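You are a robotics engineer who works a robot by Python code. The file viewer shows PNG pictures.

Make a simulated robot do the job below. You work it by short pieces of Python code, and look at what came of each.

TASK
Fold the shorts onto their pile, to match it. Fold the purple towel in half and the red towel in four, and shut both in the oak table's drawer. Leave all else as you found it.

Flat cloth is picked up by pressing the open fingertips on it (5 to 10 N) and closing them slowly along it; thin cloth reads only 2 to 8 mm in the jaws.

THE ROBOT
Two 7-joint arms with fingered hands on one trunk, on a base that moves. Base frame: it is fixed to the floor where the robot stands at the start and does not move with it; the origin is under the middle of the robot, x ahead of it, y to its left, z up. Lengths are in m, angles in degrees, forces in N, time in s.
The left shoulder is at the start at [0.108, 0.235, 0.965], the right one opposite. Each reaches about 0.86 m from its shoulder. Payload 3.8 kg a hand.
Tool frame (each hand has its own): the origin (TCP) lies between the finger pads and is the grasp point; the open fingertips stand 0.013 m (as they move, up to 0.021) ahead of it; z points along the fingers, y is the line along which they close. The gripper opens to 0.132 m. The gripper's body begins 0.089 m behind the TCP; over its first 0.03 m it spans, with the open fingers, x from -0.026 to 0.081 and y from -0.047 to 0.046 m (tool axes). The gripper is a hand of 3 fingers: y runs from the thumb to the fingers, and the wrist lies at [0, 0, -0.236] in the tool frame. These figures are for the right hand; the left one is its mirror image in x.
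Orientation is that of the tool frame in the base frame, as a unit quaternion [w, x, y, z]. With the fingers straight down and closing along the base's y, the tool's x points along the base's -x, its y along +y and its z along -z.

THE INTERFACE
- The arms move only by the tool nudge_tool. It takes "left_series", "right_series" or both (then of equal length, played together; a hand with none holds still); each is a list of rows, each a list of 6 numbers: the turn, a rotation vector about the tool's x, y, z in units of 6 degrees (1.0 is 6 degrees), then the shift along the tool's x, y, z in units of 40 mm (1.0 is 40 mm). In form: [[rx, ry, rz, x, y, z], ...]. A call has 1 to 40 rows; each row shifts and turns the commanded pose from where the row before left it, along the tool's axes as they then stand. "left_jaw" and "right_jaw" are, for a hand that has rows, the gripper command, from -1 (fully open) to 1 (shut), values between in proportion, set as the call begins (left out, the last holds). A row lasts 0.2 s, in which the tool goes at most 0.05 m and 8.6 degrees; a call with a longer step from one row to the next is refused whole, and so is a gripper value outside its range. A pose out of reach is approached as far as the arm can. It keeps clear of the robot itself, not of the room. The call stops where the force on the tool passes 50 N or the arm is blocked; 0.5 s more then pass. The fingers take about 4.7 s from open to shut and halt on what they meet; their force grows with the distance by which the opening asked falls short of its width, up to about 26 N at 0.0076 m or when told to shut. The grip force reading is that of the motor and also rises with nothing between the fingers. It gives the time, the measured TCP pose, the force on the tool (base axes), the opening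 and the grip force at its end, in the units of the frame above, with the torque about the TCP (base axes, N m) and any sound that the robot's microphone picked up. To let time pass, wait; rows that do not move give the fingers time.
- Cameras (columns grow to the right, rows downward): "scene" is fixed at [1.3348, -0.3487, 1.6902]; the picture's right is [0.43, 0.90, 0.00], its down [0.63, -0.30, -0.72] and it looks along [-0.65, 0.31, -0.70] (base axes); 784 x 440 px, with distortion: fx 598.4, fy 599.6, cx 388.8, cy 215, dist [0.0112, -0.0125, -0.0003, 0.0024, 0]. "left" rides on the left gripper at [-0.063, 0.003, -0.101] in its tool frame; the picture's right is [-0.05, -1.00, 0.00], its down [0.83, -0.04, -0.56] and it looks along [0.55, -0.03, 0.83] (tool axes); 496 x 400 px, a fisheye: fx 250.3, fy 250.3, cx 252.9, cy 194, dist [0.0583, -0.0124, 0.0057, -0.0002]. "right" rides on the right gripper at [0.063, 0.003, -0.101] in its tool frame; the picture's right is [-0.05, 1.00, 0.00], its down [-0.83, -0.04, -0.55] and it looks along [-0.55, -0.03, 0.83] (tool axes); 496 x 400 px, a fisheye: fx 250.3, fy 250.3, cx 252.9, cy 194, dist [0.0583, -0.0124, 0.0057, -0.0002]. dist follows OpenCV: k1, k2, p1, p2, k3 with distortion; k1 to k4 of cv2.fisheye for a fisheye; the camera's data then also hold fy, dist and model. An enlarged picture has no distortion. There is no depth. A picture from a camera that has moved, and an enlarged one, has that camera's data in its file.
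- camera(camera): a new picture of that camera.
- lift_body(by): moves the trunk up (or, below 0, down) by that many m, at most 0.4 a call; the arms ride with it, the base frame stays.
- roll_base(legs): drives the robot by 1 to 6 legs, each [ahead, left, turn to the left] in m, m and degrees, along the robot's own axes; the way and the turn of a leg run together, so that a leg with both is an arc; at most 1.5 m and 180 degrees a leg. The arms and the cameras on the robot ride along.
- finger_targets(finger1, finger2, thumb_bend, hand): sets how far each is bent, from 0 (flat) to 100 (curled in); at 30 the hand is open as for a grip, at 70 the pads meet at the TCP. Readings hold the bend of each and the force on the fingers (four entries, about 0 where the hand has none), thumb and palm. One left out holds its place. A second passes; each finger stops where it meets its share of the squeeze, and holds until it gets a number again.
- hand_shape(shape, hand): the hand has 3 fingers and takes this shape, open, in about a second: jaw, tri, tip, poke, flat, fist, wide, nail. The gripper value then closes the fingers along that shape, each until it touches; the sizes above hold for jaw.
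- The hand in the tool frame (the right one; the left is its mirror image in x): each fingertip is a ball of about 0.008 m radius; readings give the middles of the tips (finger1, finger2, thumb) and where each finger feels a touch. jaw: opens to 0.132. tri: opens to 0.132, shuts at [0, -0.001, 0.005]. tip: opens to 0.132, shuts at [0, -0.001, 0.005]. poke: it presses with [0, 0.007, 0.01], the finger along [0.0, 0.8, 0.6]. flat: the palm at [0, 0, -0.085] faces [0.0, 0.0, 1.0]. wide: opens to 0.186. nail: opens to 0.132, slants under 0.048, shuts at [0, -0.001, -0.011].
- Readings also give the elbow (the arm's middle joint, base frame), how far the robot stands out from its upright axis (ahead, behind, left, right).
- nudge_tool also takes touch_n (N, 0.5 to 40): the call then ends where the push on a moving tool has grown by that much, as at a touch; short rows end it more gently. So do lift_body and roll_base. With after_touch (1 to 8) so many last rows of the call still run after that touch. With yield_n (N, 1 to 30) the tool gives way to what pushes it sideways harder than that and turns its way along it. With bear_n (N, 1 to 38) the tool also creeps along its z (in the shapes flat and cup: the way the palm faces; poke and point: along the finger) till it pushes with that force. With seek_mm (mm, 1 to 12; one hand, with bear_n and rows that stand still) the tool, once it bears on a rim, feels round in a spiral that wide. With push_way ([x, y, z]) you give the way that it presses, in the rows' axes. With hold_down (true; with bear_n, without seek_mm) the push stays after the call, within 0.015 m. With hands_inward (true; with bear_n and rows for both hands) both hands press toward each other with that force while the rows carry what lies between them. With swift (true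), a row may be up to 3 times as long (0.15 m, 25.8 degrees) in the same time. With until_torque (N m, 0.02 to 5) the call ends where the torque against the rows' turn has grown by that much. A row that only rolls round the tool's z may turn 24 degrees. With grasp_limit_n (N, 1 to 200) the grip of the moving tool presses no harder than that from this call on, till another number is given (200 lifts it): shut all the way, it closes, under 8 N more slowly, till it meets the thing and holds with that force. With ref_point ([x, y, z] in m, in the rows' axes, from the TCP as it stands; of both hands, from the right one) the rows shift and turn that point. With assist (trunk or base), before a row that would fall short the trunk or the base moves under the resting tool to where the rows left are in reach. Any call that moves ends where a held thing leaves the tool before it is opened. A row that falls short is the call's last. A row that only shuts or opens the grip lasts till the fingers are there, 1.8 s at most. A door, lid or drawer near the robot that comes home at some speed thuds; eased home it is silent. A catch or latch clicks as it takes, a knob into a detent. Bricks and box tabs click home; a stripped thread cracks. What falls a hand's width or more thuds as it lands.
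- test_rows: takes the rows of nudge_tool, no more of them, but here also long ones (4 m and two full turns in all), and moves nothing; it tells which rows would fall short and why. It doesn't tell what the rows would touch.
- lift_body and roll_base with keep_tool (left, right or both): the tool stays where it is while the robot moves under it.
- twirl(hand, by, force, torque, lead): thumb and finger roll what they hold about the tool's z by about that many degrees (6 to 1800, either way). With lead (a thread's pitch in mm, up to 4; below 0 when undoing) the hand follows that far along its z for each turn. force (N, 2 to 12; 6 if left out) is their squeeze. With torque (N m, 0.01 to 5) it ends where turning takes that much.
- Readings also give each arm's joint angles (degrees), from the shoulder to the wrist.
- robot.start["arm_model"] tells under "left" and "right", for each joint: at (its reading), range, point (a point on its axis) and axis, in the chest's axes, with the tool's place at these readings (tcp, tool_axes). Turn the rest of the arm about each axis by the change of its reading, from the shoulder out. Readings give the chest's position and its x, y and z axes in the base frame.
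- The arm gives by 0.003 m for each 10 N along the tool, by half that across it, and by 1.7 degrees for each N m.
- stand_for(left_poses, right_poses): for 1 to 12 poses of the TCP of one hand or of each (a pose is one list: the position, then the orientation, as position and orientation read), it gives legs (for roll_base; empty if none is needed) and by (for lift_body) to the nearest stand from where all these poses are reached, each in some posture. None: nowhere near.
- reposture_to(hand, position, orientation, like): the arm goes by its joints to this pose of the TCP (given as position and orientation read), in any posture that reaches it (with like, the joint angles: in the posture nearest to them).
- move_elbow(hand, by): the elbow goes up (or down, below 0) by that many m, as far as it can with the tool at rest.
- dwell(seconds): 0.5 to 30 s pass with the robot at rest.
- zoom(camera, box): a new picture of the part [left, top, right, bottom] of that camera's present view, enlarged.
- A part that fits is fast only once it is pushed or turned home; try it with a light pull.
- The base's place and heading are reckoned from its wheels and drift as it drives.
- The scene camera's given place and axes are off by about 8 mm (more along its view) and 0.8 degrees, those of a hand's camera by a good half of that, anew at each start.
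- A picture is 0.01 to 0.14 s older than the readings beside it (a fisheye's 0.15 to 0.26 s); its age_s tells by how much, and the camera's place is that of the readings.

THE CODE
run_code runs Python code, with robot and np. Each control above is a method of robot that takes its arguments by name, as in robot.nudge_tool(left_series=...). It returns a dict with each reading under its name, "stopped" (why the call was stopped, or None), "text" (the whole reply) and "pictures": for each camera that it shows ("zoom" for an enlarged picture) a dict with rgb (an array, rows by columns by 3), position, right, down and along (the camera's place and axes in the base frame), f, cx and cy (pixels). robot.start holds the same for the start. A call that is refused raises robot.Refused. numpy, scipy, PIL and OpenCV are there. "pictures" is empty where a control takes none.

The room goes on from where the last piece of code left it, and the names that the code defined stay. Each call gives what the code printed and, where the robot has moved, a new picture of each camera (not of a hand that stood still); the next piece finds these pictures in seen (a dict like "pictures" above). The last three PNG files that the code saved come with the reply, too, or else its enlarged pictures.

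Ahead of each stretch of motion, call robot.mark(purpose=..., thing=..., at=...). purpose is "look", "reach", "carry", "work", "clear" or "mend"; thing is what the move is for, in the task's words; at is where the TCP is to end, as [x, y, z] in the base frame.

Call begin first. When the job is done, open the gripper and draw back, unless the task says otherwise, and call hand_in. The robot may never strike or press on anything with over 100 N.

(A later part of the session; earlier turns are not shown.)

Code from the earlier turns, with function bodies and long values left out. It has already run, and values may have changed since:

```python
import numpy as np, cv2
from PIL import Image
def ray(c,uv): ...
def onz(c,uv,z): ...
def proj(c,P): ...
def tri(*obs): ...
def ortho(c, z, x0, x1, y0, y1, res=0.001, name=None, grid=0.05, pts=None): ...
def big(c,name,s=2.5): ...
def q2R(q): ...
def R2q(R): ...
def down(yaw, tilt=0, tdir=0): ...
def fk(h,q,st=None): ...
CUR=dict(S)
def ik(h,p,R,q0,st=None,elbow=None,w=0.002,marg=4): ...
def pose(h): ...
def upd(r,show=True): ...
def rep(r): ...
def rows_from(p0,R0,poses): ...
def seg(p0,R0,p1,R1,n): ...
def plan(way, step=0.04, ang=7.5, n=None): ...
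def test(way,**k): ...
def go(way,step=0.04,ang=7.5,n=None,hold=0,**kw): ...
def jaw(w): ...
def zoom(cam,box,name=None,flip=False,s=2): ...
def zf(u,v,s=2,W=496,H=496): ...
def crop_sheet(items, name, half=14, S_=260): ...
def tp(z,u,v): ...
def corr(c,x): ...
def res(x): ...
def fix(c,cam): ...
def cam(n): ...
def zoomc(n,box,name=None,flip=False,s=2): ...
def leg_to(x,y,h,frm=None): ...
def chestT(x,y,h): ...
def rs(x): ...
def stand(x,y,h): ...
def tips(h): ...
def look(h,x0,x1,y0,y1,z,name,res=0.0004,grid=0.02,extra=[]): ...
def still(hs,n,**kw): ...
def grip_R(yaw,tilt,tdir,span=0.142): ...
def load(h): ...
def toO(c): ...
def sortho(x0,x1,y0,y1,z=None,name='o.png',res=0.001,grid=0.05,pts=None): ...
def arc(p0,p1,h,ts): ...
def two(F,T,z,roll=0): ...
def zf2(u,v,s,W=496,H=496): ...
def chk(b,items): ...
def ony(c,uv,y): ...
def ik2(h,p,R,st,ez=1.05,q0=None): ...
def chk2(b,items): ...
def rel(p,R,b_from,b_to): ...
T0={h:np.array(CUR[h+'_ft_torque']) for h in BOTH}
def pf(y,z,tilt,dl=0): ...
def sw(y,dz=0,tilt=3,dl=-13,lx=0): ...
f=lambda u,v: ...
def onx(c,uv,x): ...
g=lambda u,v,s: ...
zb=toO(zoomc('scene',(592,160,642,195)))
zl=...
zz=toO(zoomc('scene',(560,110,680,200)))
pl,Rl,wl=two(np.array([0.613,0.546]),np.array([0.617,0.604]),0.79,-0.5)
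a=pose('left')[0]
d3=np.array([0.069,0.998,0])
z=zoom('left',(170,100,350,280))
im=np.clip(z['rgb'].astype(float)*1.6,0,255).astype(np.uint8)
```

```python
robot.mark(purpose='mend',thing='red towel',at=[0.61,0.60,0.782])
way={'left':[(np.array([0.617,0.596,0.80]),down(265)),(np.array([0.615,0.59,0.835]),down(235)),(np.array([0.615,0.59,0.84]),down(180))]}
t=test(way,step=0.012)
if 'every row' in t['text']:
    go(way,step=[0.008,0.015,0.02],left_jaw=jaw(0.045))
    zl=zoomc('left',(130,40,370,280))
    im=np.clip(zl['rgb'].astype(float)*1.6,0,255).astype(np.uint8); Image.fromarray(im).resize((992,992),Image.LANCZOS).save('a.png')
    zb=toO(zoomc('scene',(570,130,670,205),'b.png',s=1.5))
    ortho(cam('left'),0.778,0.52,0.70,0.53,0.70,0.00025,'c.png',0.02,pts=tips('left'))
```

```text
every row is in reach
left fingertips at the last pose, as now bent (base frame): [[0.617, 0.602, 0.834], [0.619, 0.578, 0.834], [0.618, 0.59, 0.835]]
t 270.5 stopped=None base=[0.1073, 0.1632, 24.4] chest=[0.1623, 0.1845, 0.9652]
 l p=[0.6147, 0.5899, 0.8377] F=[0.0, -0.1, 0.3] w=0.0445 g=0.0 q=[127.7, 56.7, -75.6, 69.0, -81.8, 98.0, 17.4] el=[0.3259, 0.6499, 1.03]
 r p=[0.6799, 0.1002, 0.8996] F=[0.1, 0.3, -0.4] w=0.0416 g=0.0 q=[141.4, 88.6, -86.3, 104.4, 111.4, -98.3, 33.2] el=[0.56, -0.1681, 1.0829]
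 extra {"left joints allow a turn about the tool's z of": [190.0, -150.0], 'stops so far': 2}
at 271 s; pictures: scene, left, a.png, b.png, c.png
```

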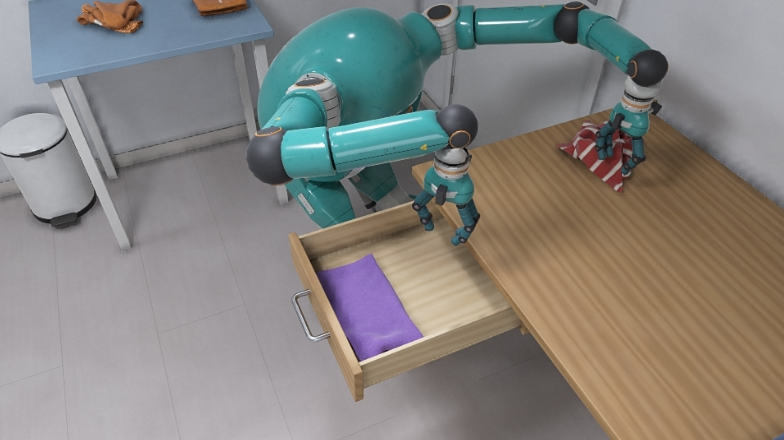

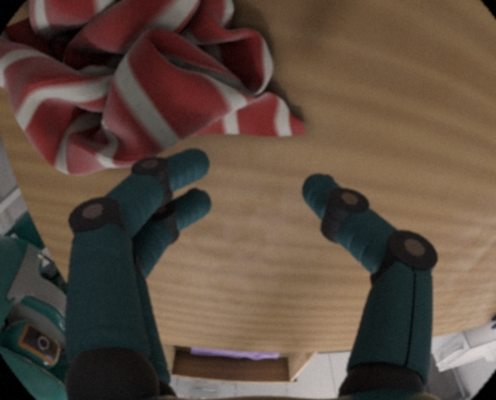

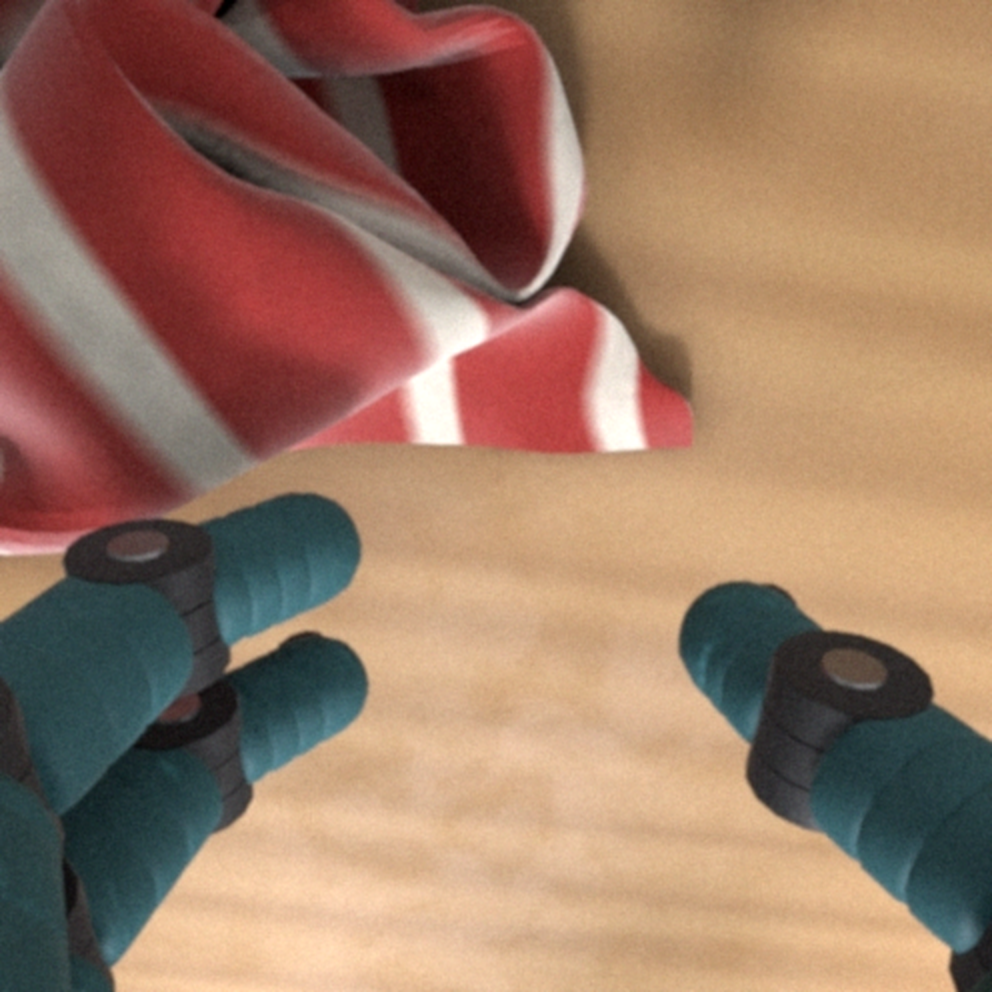

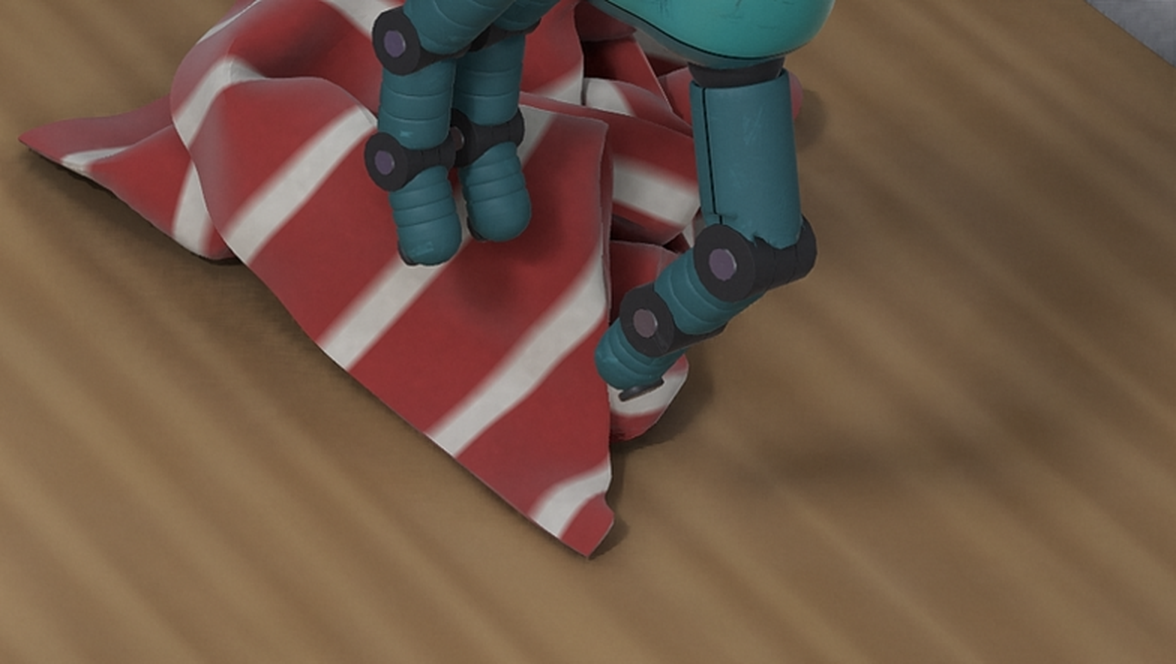

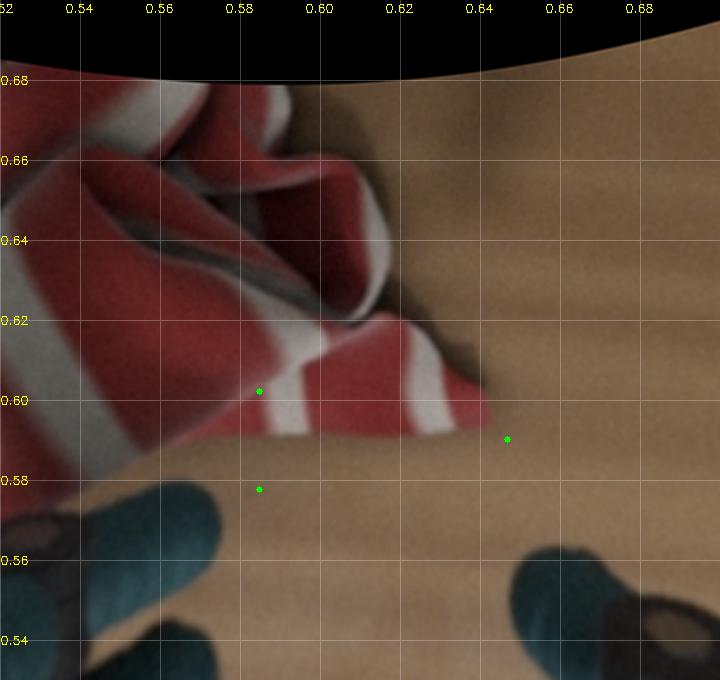

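```python
pl,Rl,wl=two(np.array([0.573,0.6065]),np.array([0.629,0.6035]),0.788,0.5)
print(pl,wl)
go({'left':[(pl+[0,-0.002,0.03],Rl),(pl,Rl)]},step=0.012,left_jaw=jaw(wl))
T0['left']=np.array(CUR['left_ft_torque'])
still(['left'],6,bear_n=7)
print(load('left'))
big(cam('left'),'a.png',2); zoom('scene',(570,130,670,205),'b.png',s=1.5)
```

```text
[0.601 0.605 0.788] 0.03958029957123986
t 272.2 stopped=None base=[0.1073, 0.1632, 24.4] chest=[0.1621, 0.1841, 0.9657]
 l p=[0.6013, 0.6052, 0.7881] F=[-0.1, -0.3, 0.4] w=0.0397 g=0.0 q=[122.9, 60.2, -77.6, 74.4, -82.9, 92.2, 14.9] el=[0.3099, 0.6679, 1.011]
 r p=[0.6799, 0.1001, 0.8996] F=[0.2, 0.5, -0.4] w=0.0416 g=0.1 q=[141.4, 88.6, -86.3, 104.4, 111.4, -98.3, 33.2] el=[0.56, -0.1681, 1.0829]
 extra {"left joints allow a turn about the tool's z of": [180.0, -160.0], 'stops so far': 2}
t 273.7 stopped=None base=[0.1073, 0.1632, 24.4] chest=[0.1618, 0.1839, 0.9657]
 l p=[0.6009, 0.6054, 0.7831] F=[-0.3, 0.7, 5.9] w=0.0405 g=0.0 q=[122.5, 60.0, -77.8, 74.4, -83.3, 91.9, 15.0] el=[0.3108, 0.6681, 1.0081]
 r p=[0.6796, 0.1, 0.8997] F=[0.2, 0.8, -0.3] w=0.0416 g=0.1 q=[141.4, 88.6, -86.3, 104.4, 111.4, -98.2, 33.2] el=[0.56, -0.1681, 1.0829]
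 extra {'left_mean force': [-0.27, 0.4, 3.89], 'right_mean force': [0.11, 0.5, -0.36], "left joints allow a turn about the tool's z of": [180.0, -160.0], 'stops so far': 2}
{'F': array([-0.7,  0.4, -5.9]), 'T': array([-0.15, -0.01,  0.01]), 'y': 0.026, 'tips': [[0.5743, 0.6187, 0.7776], [0.5723, 0.5943, 0.7776], [0.6291, 0.6041, 0.7793]]}
at 274 s; pictures: scene, left, a.png, b.png
```

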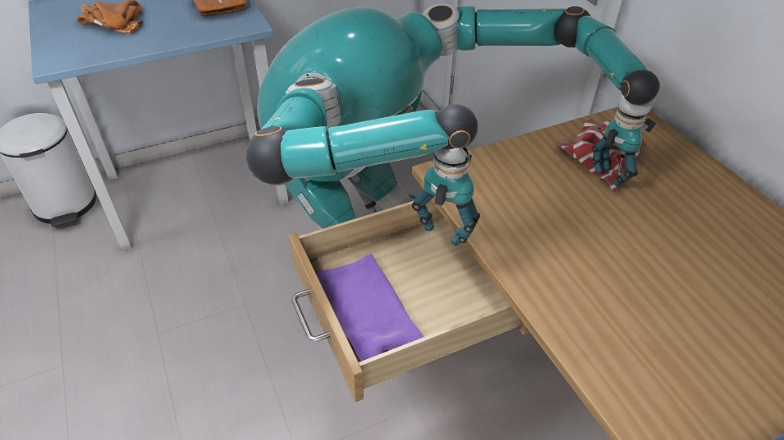

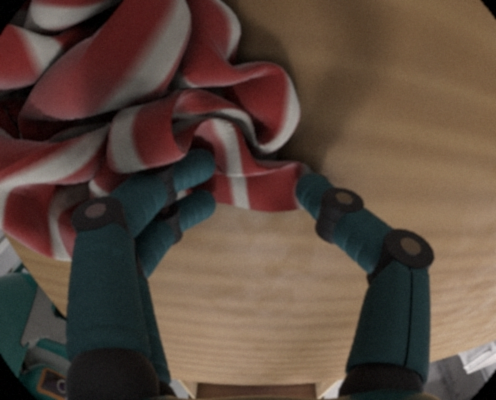

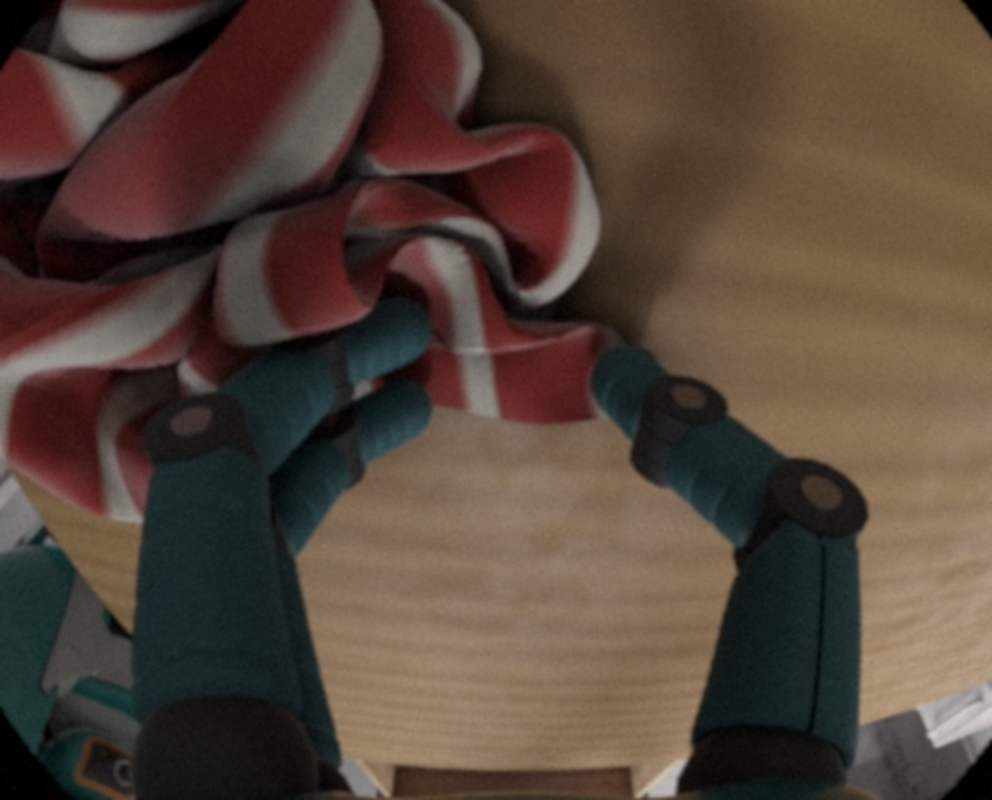

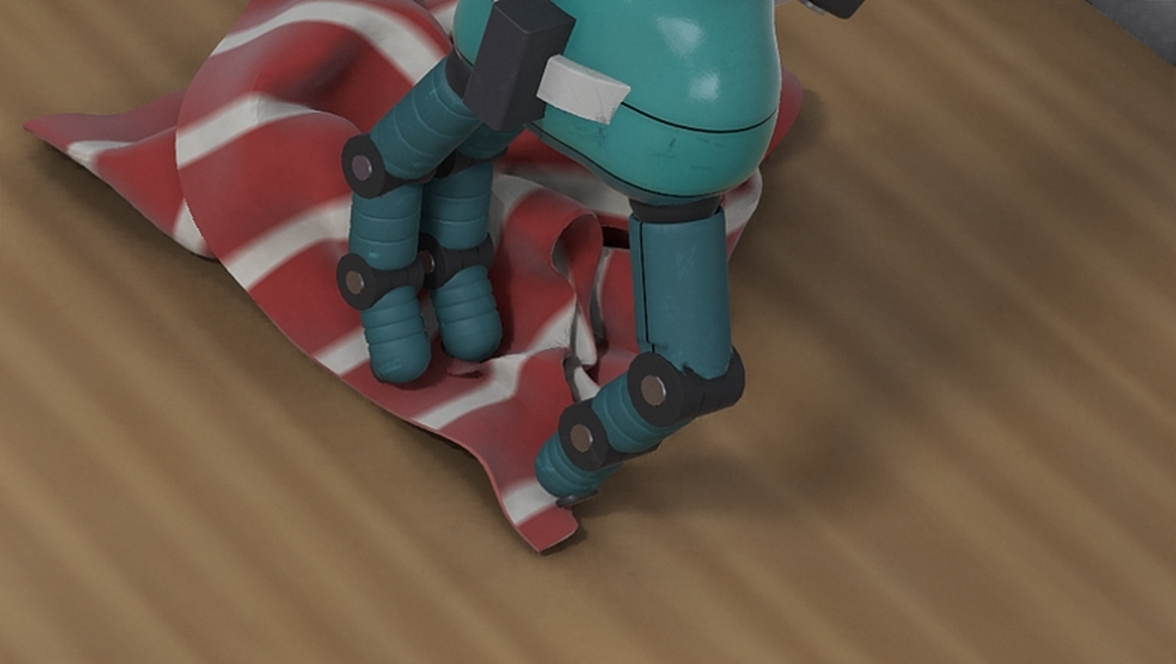

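```python
Rl=down(177,2.8,177)
a=pose('left')[0]; d3=np.array([0.9986,-0.053,0])
go({'left':[(a+0.002*d3-[0,0,0.0015],Rl),(a+0.018*d3-[0,0,0.0015],Rl)]},n=[1,7],hold=3,bear_n=7,left_jaw=1)
z=zoom('left',(170,100,350,280)); im=np.clip(z['rgb'].astype(float)*1.6,0,255).astype(np.uint8); Image.fromarray(im).resize((800,800),Image.LANCZOS).save('a.png')
zoom('scene',(580,140,660,200),'b.png',s=1.5)
```

```text
t 276.1 stopped=None base=[0.1073, 0.1632, 24.4] chest=[0.1617, 0.1839, 0.9657]
 l p=[0.6193, 0.6043, 0.7815] F=[-1.6, 0.0, 6.2] w=0.0021 g=25.5 q=[123.4, 54.2, -78.5, 64.5, -83.0, 94.5, 10.9] el=[0.3359, 0.646, 1.005]
 r p=[0.6795, 0.0997, 0.8997] F=[-0.1, 0.4, -0.4] w=0.0416 g=0.1 q=[141.4, 88.6, -86.3, 104.4, 111.4, -98.3, 33.2] el=[0.56, -0.1681, 1.0829]
 extra {'left_mean force': [-1.82, 0.23, 6.63], 'right_mean force': [0.18, 0.48, -0.35], "left joints allow a turn about the tool's z of": [180.0, -160.0], 'stops so far': 2}
at 276 s; pictures: scene, left, a.png, b.png
```

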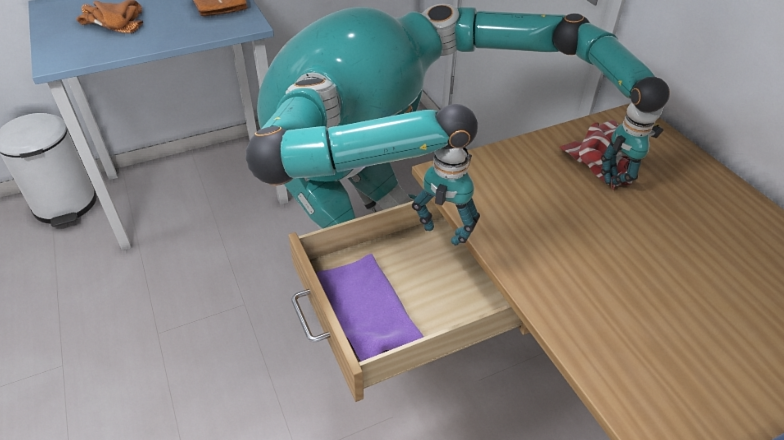

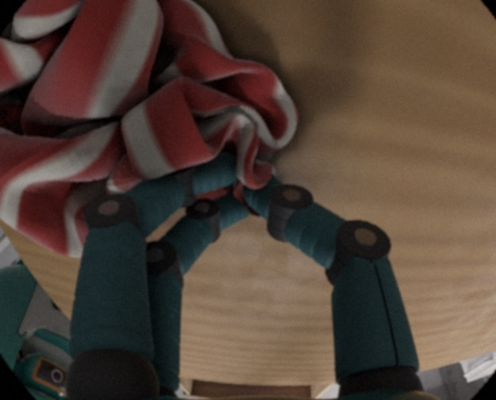

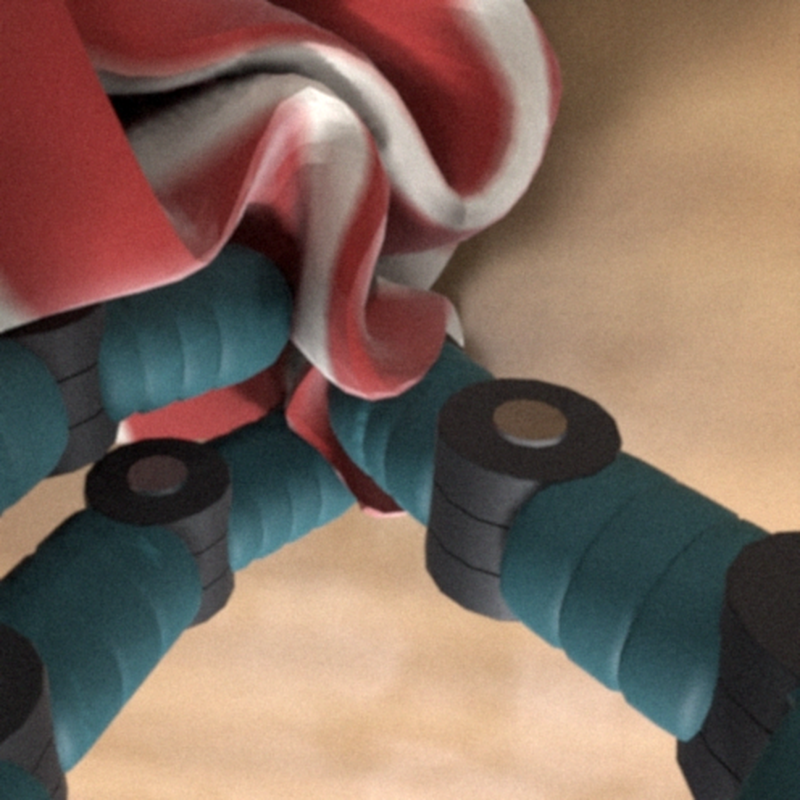

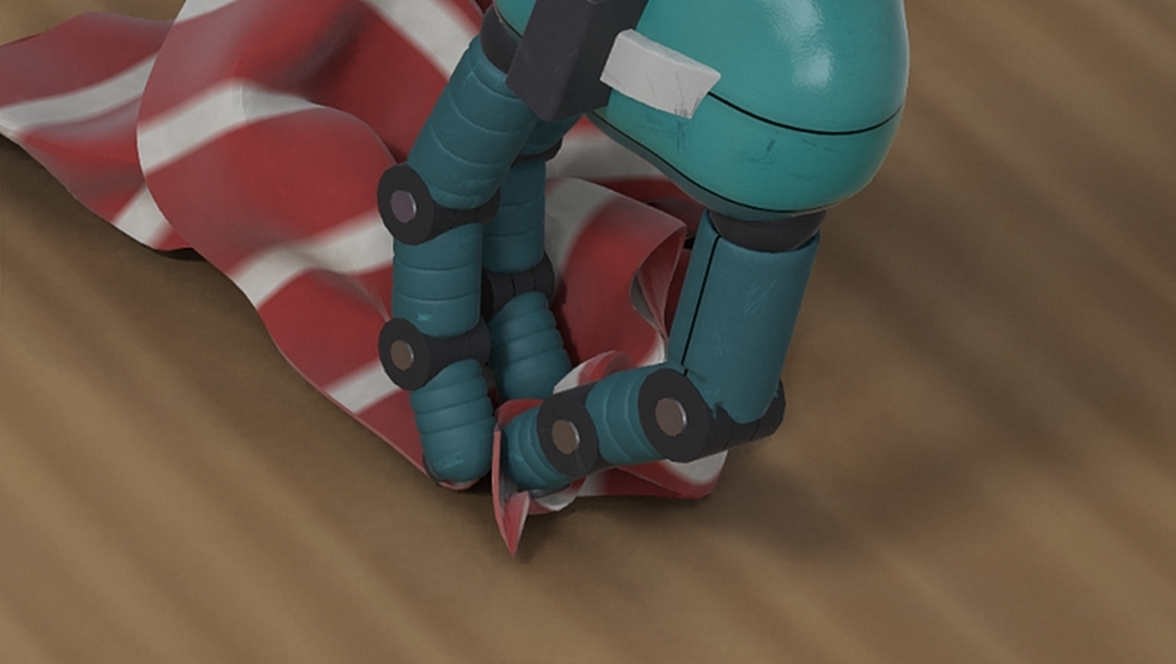

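```python
wayL=[(np.array([0.617,0.60,0.82]),down(172)),(np.array([0.59,0.58,0.95]),down(125,15,10)),(np.array([0.58,0.54,1.08]),down(70,40,10)),(np.array([0.58,0.50,1.2]),down(20,60,10))]
t=test({'left':wayL},step=0.03)
t=test({'left':wayL+[(np.array([0.60,0.48,1.36]),down(12,75,10))]},step=0.03)
```

```text
every row is in reach
left fingertips at the last pose, as now bent (base frame): [[0.591, 0.493, 1.211], [0.586, 0.515, 1.199], [0.581, 0.5, 1.194]]
every row is in reach
left fingertips at the last pose, as now bent (base frame): [[0.607, 0.47, 1.372], [0.606, 0.494, 1.362], [0.602, 0.481, 1.354]]
at 276 s; pictures: scene
```

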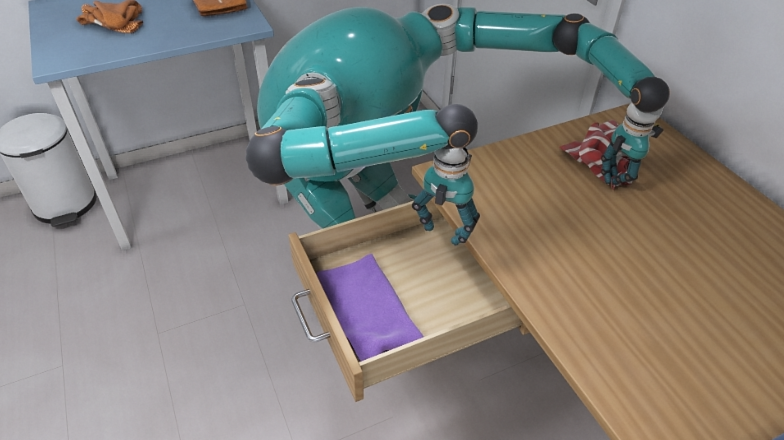

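```python
robot.mark(purpose='work',thing='red towel',at=[0.58,0.50,1.2])
go({'left':wayL},step=[0.015,0.025,0.025,0.025])
zoom('scene',(480,0,720,230),'b.png',s=1.5)
```

```text
t 282.2 stopped=None base=[0.1073, 0.1632, 24.4] chest=[0.1621, 0.1843, 0.9652]
 l p=[0.5792, 0.5001, 1.1969] F=[0.0, -0.3, -0.1] w=0.0 g=26.1 q=[153.1, 71.1, -58.7, 103.0, -101.0, 89.2, -116.6] el=[0.2319, 0.6631, 1.145]
 r p=[0.68, 0.1, 0.8994] F=[0.2, 0.4, -0.3] w=0.0416 g=0.1 q=[141.5, 88.6, -86.3, 104.3, 111.4, -98.4, 33.2] el=[0.56, -0.1681, 1.0829]
 extra {"left joints allow a turn about the tool's z of": [50.0, -300.0], 'stops so far': 2}
at 282 s; pictures: scene, left, b.png
```

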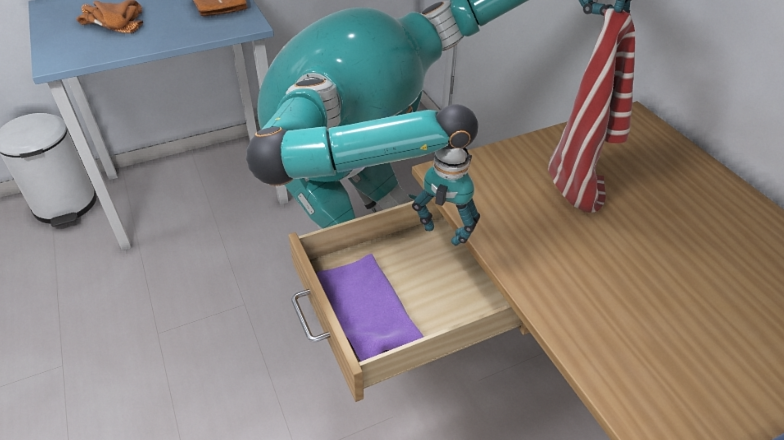

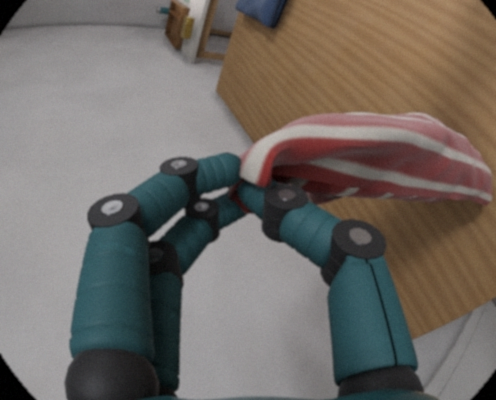

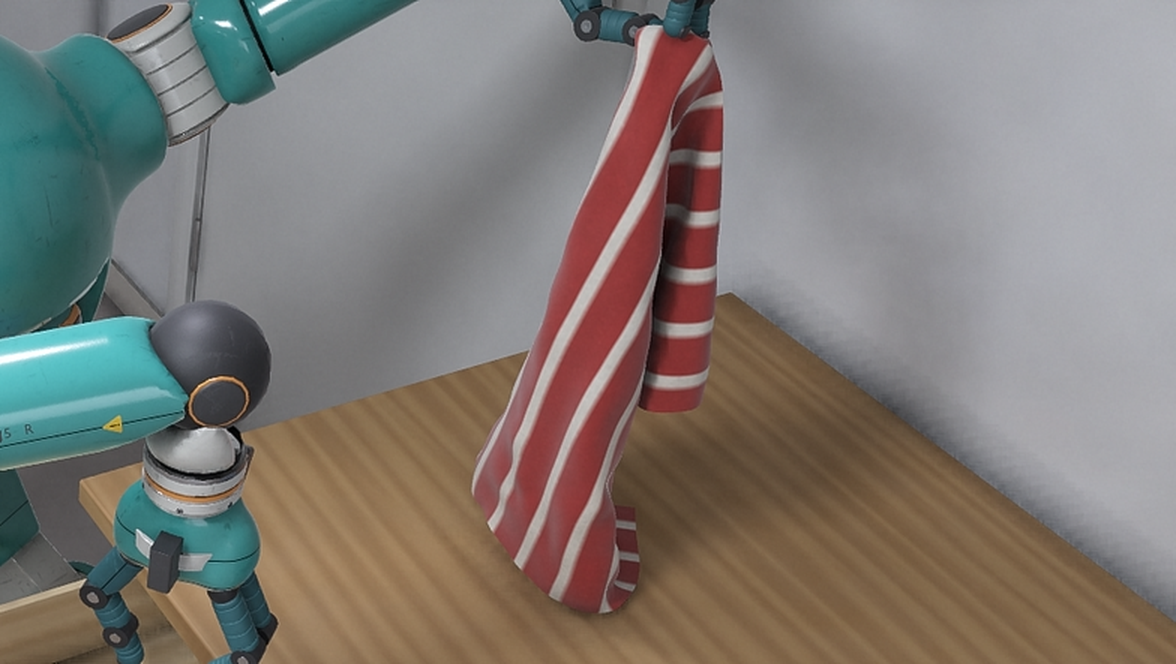

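```python
wayL=[(np.array([0.60,0.47,1.39]),down(12,75,10))]
t=test({'left':wayL},step=0.025)
if 'every row' in t['text']:
    go({'left':wayL},step=0.025,hold=3)
    zs=toO(zoomc('scene',(500,20,700,220),'b.png',s=1.6))
    zl=zoomc('left',(330,100,496,266),'a.png',s=2)
```

```text
every row is in reach
left fingertips at the last pose, as now bent (base frame): [[0.607, 0.459, 1.404], [0.607, 0.484, 1.396], [0.604, 0.47, 1.389]]
t 287.2 stopped=None base=[0.1073, 0.1632, 24.4] chest=[0.1621, 0.1842, 0.9654]
 l p=[0.6006, 0.4693, 1.3902] F=[0.1, -0.3, -0.2] w=0.0 g=25.8 q=[164.8, 51.2, -48.6, 70.0, -117.6, 91.8, -141.7] el=[0.2789, 0.5699, 1.207]
 r p=[0.6802, 0.1001, 0.9] F=[0.0, 0.4, -0.3] w=0.0416 g=0.0 q=[141.5, 88.5, -86.3, 104.3, 111.4, -98.4, 33.2] el=[0.56, -0.1681, 1.0829]
 extra {'left_mean force': [0.02, -0.02, 0.27], 'right_mean force': [-0.02, 0.42, -0.41], "left joints allow a turn about the tool's z of": [30.0, -330.0], 'stops so far': 2}
at 288 s; pictures: scene, left, b.png, a.png
```

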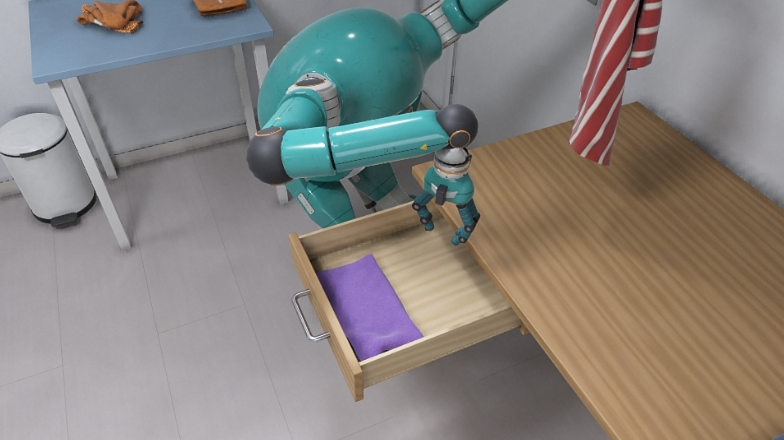

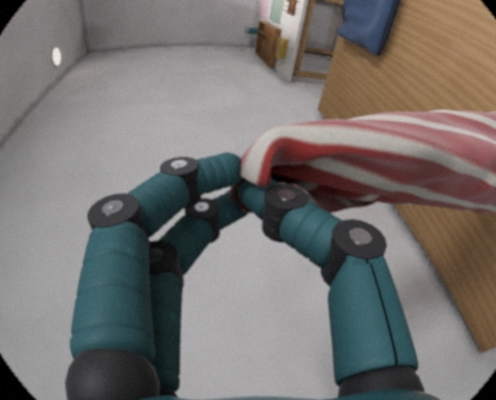

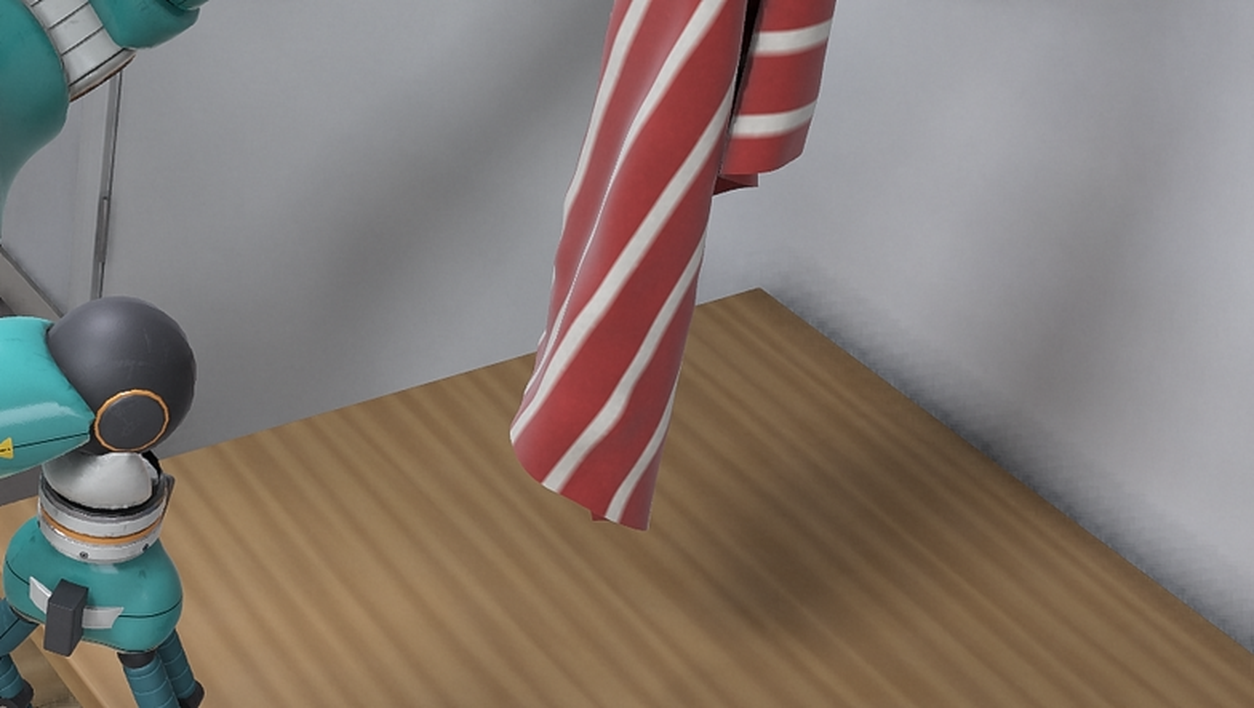

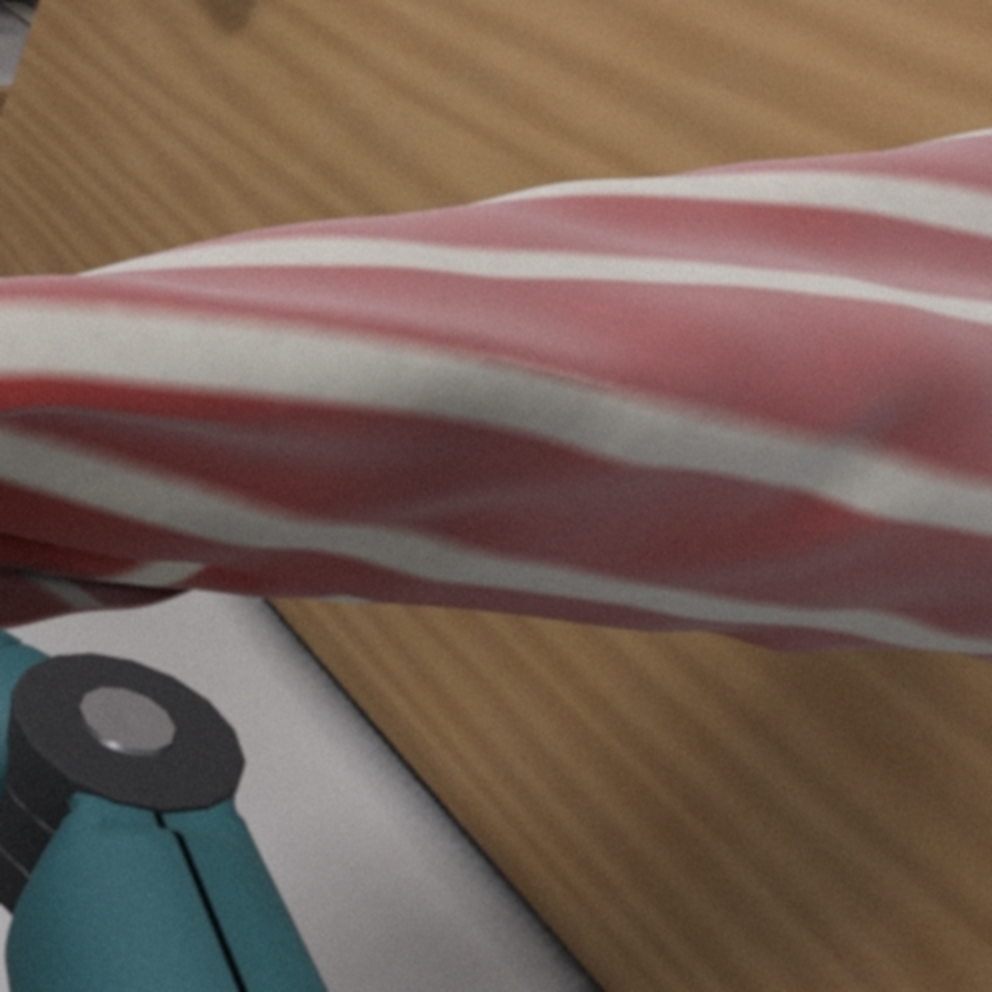

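```python
way={'left':[(np.array([0.60,0.49,1.39]),down(80,75,10)),(np.array([0.60,0.51,1.39]),down(150,75,10))],
     'right':[(np.array([0.65,0.20,0.92]),down(15,35,82)),(np.array([0.615,0.29,0.93]),down(-8,70,82))]}
t=test(way,step=0.025)
if 'every row' in t['text']:
    robot.mark(purpose='reach',thing='red towel',at=[0.60,0.45,0.92])
    go(way,step=0.025,hold=5,right_jaw=jaw(0.05))
    zs=toO(zoomc('scene',(520,20,720,220),'b.png',s=1.6))
    big(cam('right'),'a.png',2)
```

```text
every row is in reach
left fingertips at the last pose, as now bent (base frame): [[0.597, 0.529, 1.387], [0.603, 0.508, 1.374], [0.603, 0.511, 1.389]]
right fingertips at the last pose, as now bent (base frame): [[0.644, 0.295, 0.94], [0.643, 0.286, 0.917], [0.587, 0.297, 0.929]]
t 294.9 stopped=None base=[0.1073, 0.1632, 24.4] chest=[0.1623, 0.1843, 0.966]
 l p=[0.5998, 0.5108, 1.3897] F=[0.0, -0.2, 0.0] w=0.0 g=26.3 q=[156.1, 47.1, -28.8, 68.9, -131.5, 99.0, -13.9] el=[0.31, 0.5709, 1.1778]
 r p=[0.6148, 0.2898, 0.9299] F=[0.2, 0.3, -0.1] w=0.0507 g=0.1 q=[128.4, 99.7, -89.3, 134.3, 84.7, -11.4, 107.2] el=[0.531, -0.222, 1.0511]
 extra {'left_mean force': [-0.16, -0.01, 0.09], 'right_mean force': [0.14, 0.3, -0.11], "left joints allow a turn about the tool's z of": [160.0, -200.0], "right joints allow a turn about the tool's z of": [60.0, -340.0], 'stops so far': 2}
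at 295 s; pictures: scene, right, left, b.png, a.png
```

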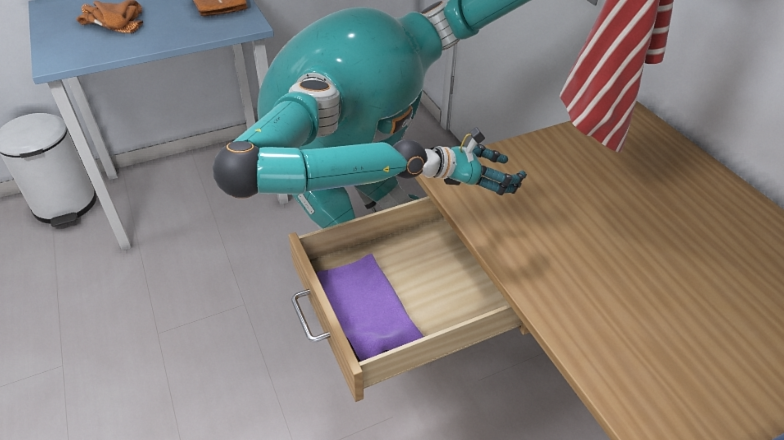

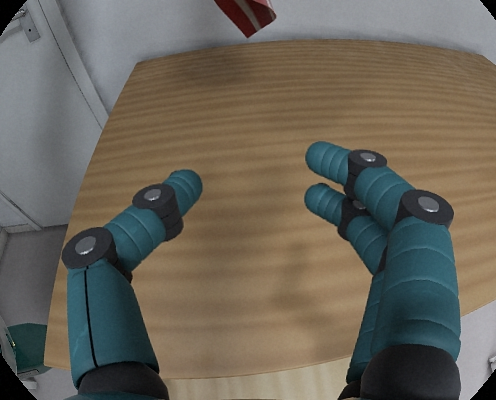

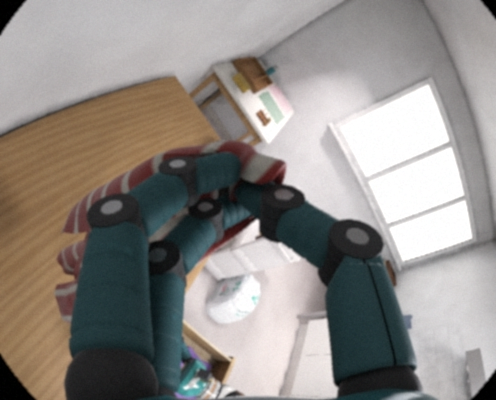

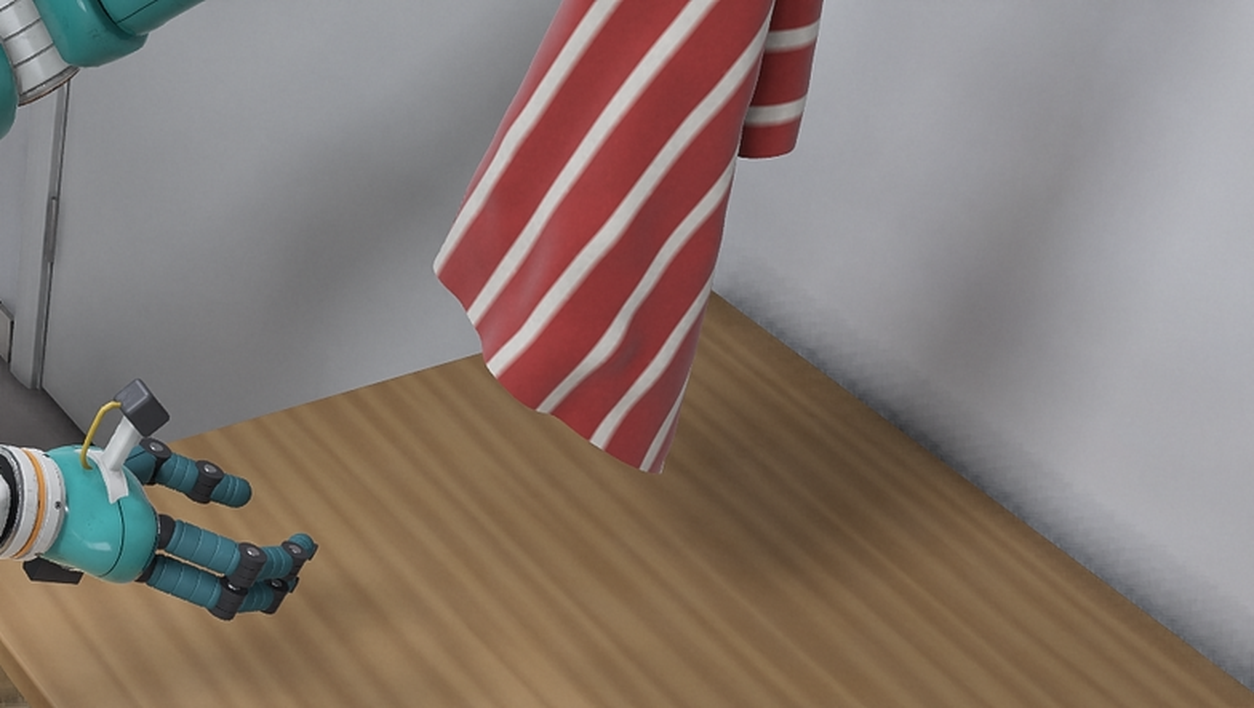

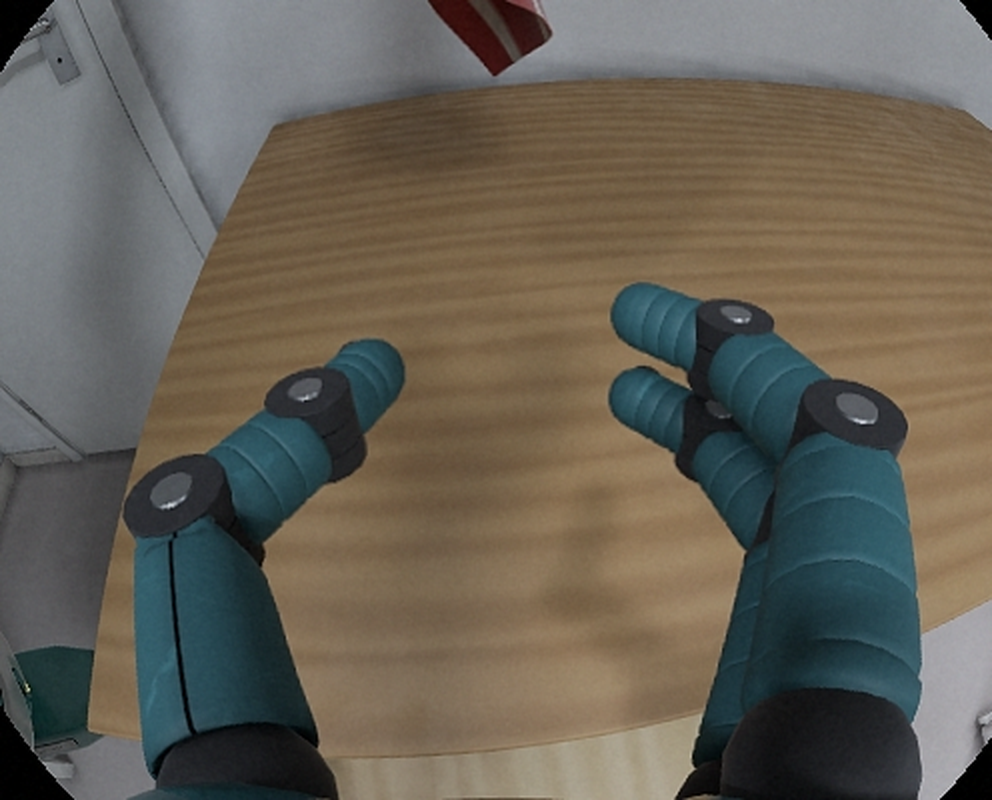

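```python
cr=cam('right'); zs=toO(zoomc('scene',(520,20,720,220)))
print('last stripe',tri((cr,g(548,36,2)),(zs,g(648,470,1.6))))
for y in (0.44,0.48,0.52): print(y,ony(zs,[g(436,268,1.6),g(476,322,1.6),g(495,374,1.6),g(545,410,1.6),g(598,445,1.6)],y).tolist(), ony(cr,[g(497,75,2)],y+0.04))
zoom('scene',(550,50,620,130),'b.png',s=1.5)
zl=zoomc('left',(20,170,150,350),'a.png',s=2)
```

```text
last stripe (array([0.6762, 0.5131, 0.9473]), [0.0084, 0.0084])
0.44 [[0.549, 0.44, 1.021], [0.59, 0.44, 1.008], [0.614, 0.44, 0.987], [0.656, 0.44, 0.99], [0.699, 0.44, 0.994]] [[0.638 0.48  0.944]]
0.48 [[0.509, 0.48, 0.987], [0.552, 0.48, 0.973], [0.577, 0.48, 0.952], [0.622, 0.48, 0.954], [0.666, 0.48, 0.959]] [[0.642 0.52  0.931]]
0.52 [[0.469, 0.52, 0.953], [0.514, 0.52, 0.939], [0.54, 0.52, 0.916], [0.587, 0.52, 0.919], [0.633, 0.52, 0.923]] [[0.646 0.56  0.918]]
at 298 s; pictures: b.png, a.png
```

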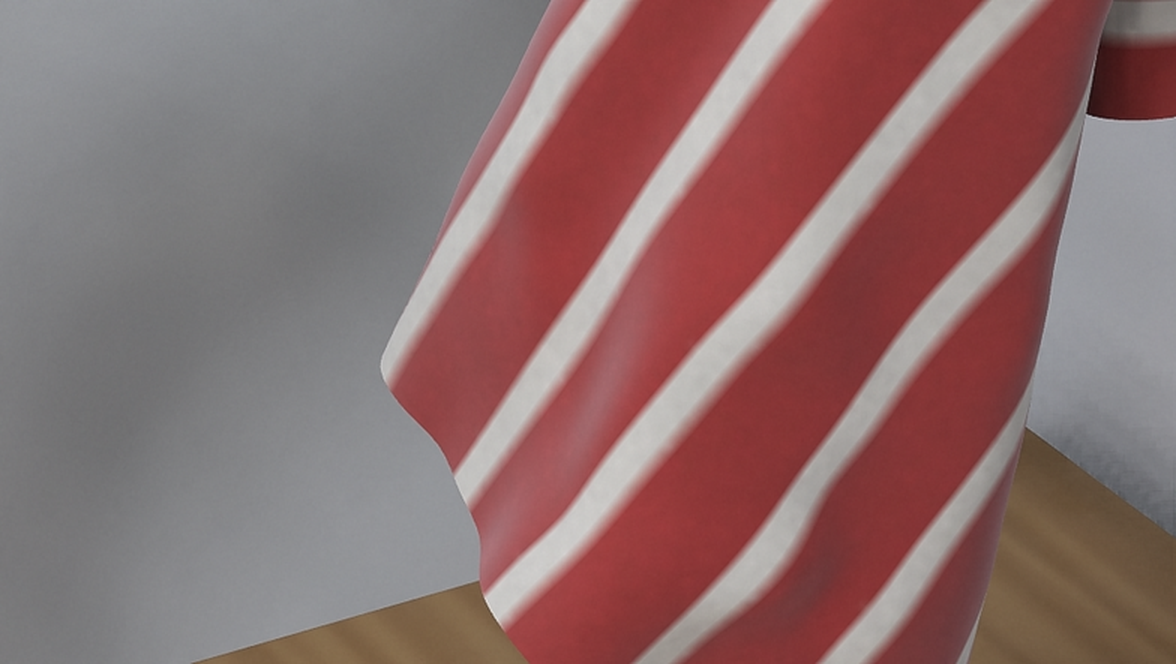

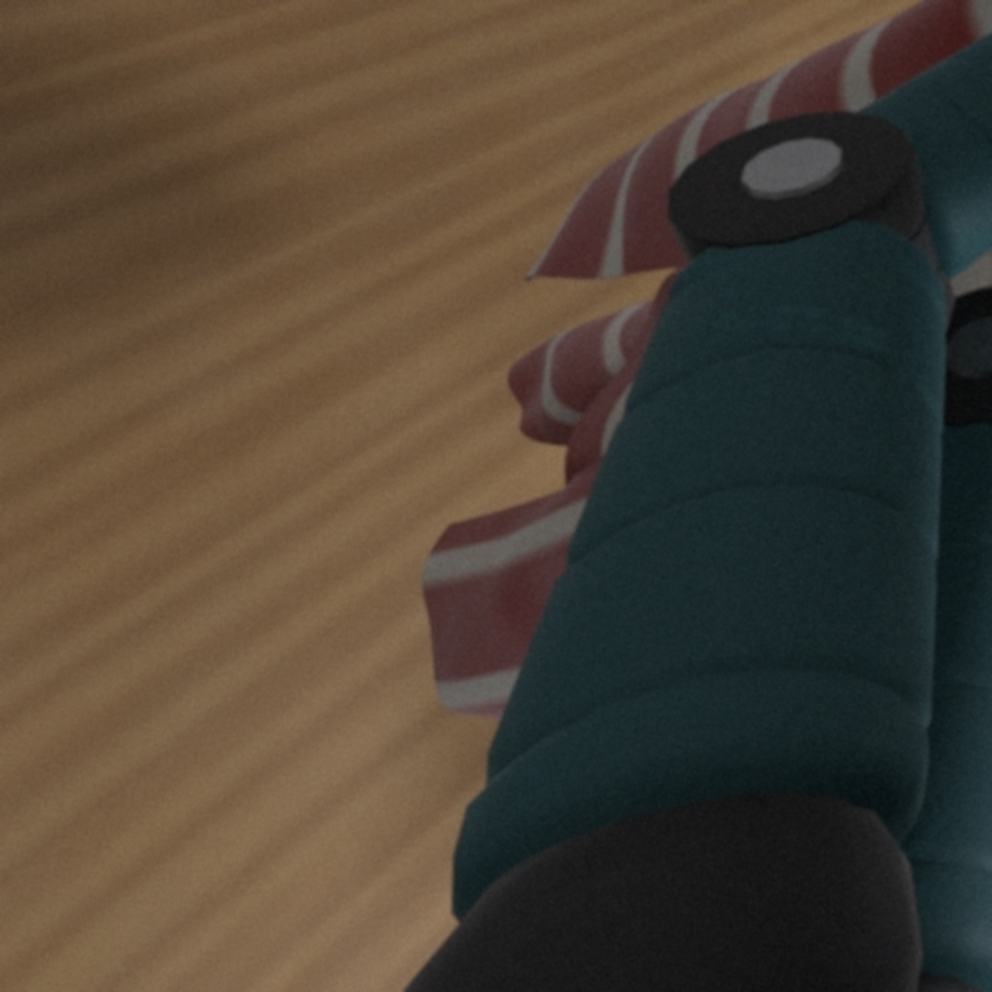

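```python
zs=toO(zoomc('scene',(520,20,720,220),'b.png',s=1.6)); zl=zoomc('left',(20,170,150,350),'a.png',s=2); cr=cam('right')
s2,e=tri((zl,g(440,695,2)),(zs,g(436,268,1.6))); print('stripe2',s2,e)
for zz in (s2[2],s2[2]+0.015,s2[2]+0.03):
    print(round(zz,3),'stripe1',onz(zl,[g(424,575,2)],zz).round(3),'D',onz(zl,[g(448,525,2)],zz).round(3))
print('Bprime',onz(zl,[g(528,278,2)],1.15).round(3),'low',onz(zl,[g(510,380,2),g(525,432,2),g(568,480,2)],0.95).round(3))
print('E',tri((zl,g(525,432,2)),(cr,g(497,75,2))),tri((zl,g(510,380,2)),(cr,g(497,75,2))))
print(CUR['time'])
```

```text
stripe2 [0.5199 0.4757 0.9928] [0.0046, 0.0046]
0.993 stripe1 [[0.545 0.512 0.993]] D [[0.558 0.519 0.993]]
1.008 stripe1 [[0.543 0.513 1.008]] D [[0.556 0.52  1.008]]
1.023 stripe1 [[0.542 0.514 1.023]] D [[0.554 0.521 1.023]]
Bprime [[0.585 0.564 1.15 ]] low [[0.61  0.545 0.95 ]
 [0.599 0.526 0.95 ]
 [0.595 0.5   0.95 ]]
E (array([0.6234, 0.5234, 0.9268]), [0.0193, 0.0193]) (array([0.6306, 0.5445, 0.9205]), [0.0144, 0.0144])
294.9
at 298 s; pictures: b.png, a.png
```

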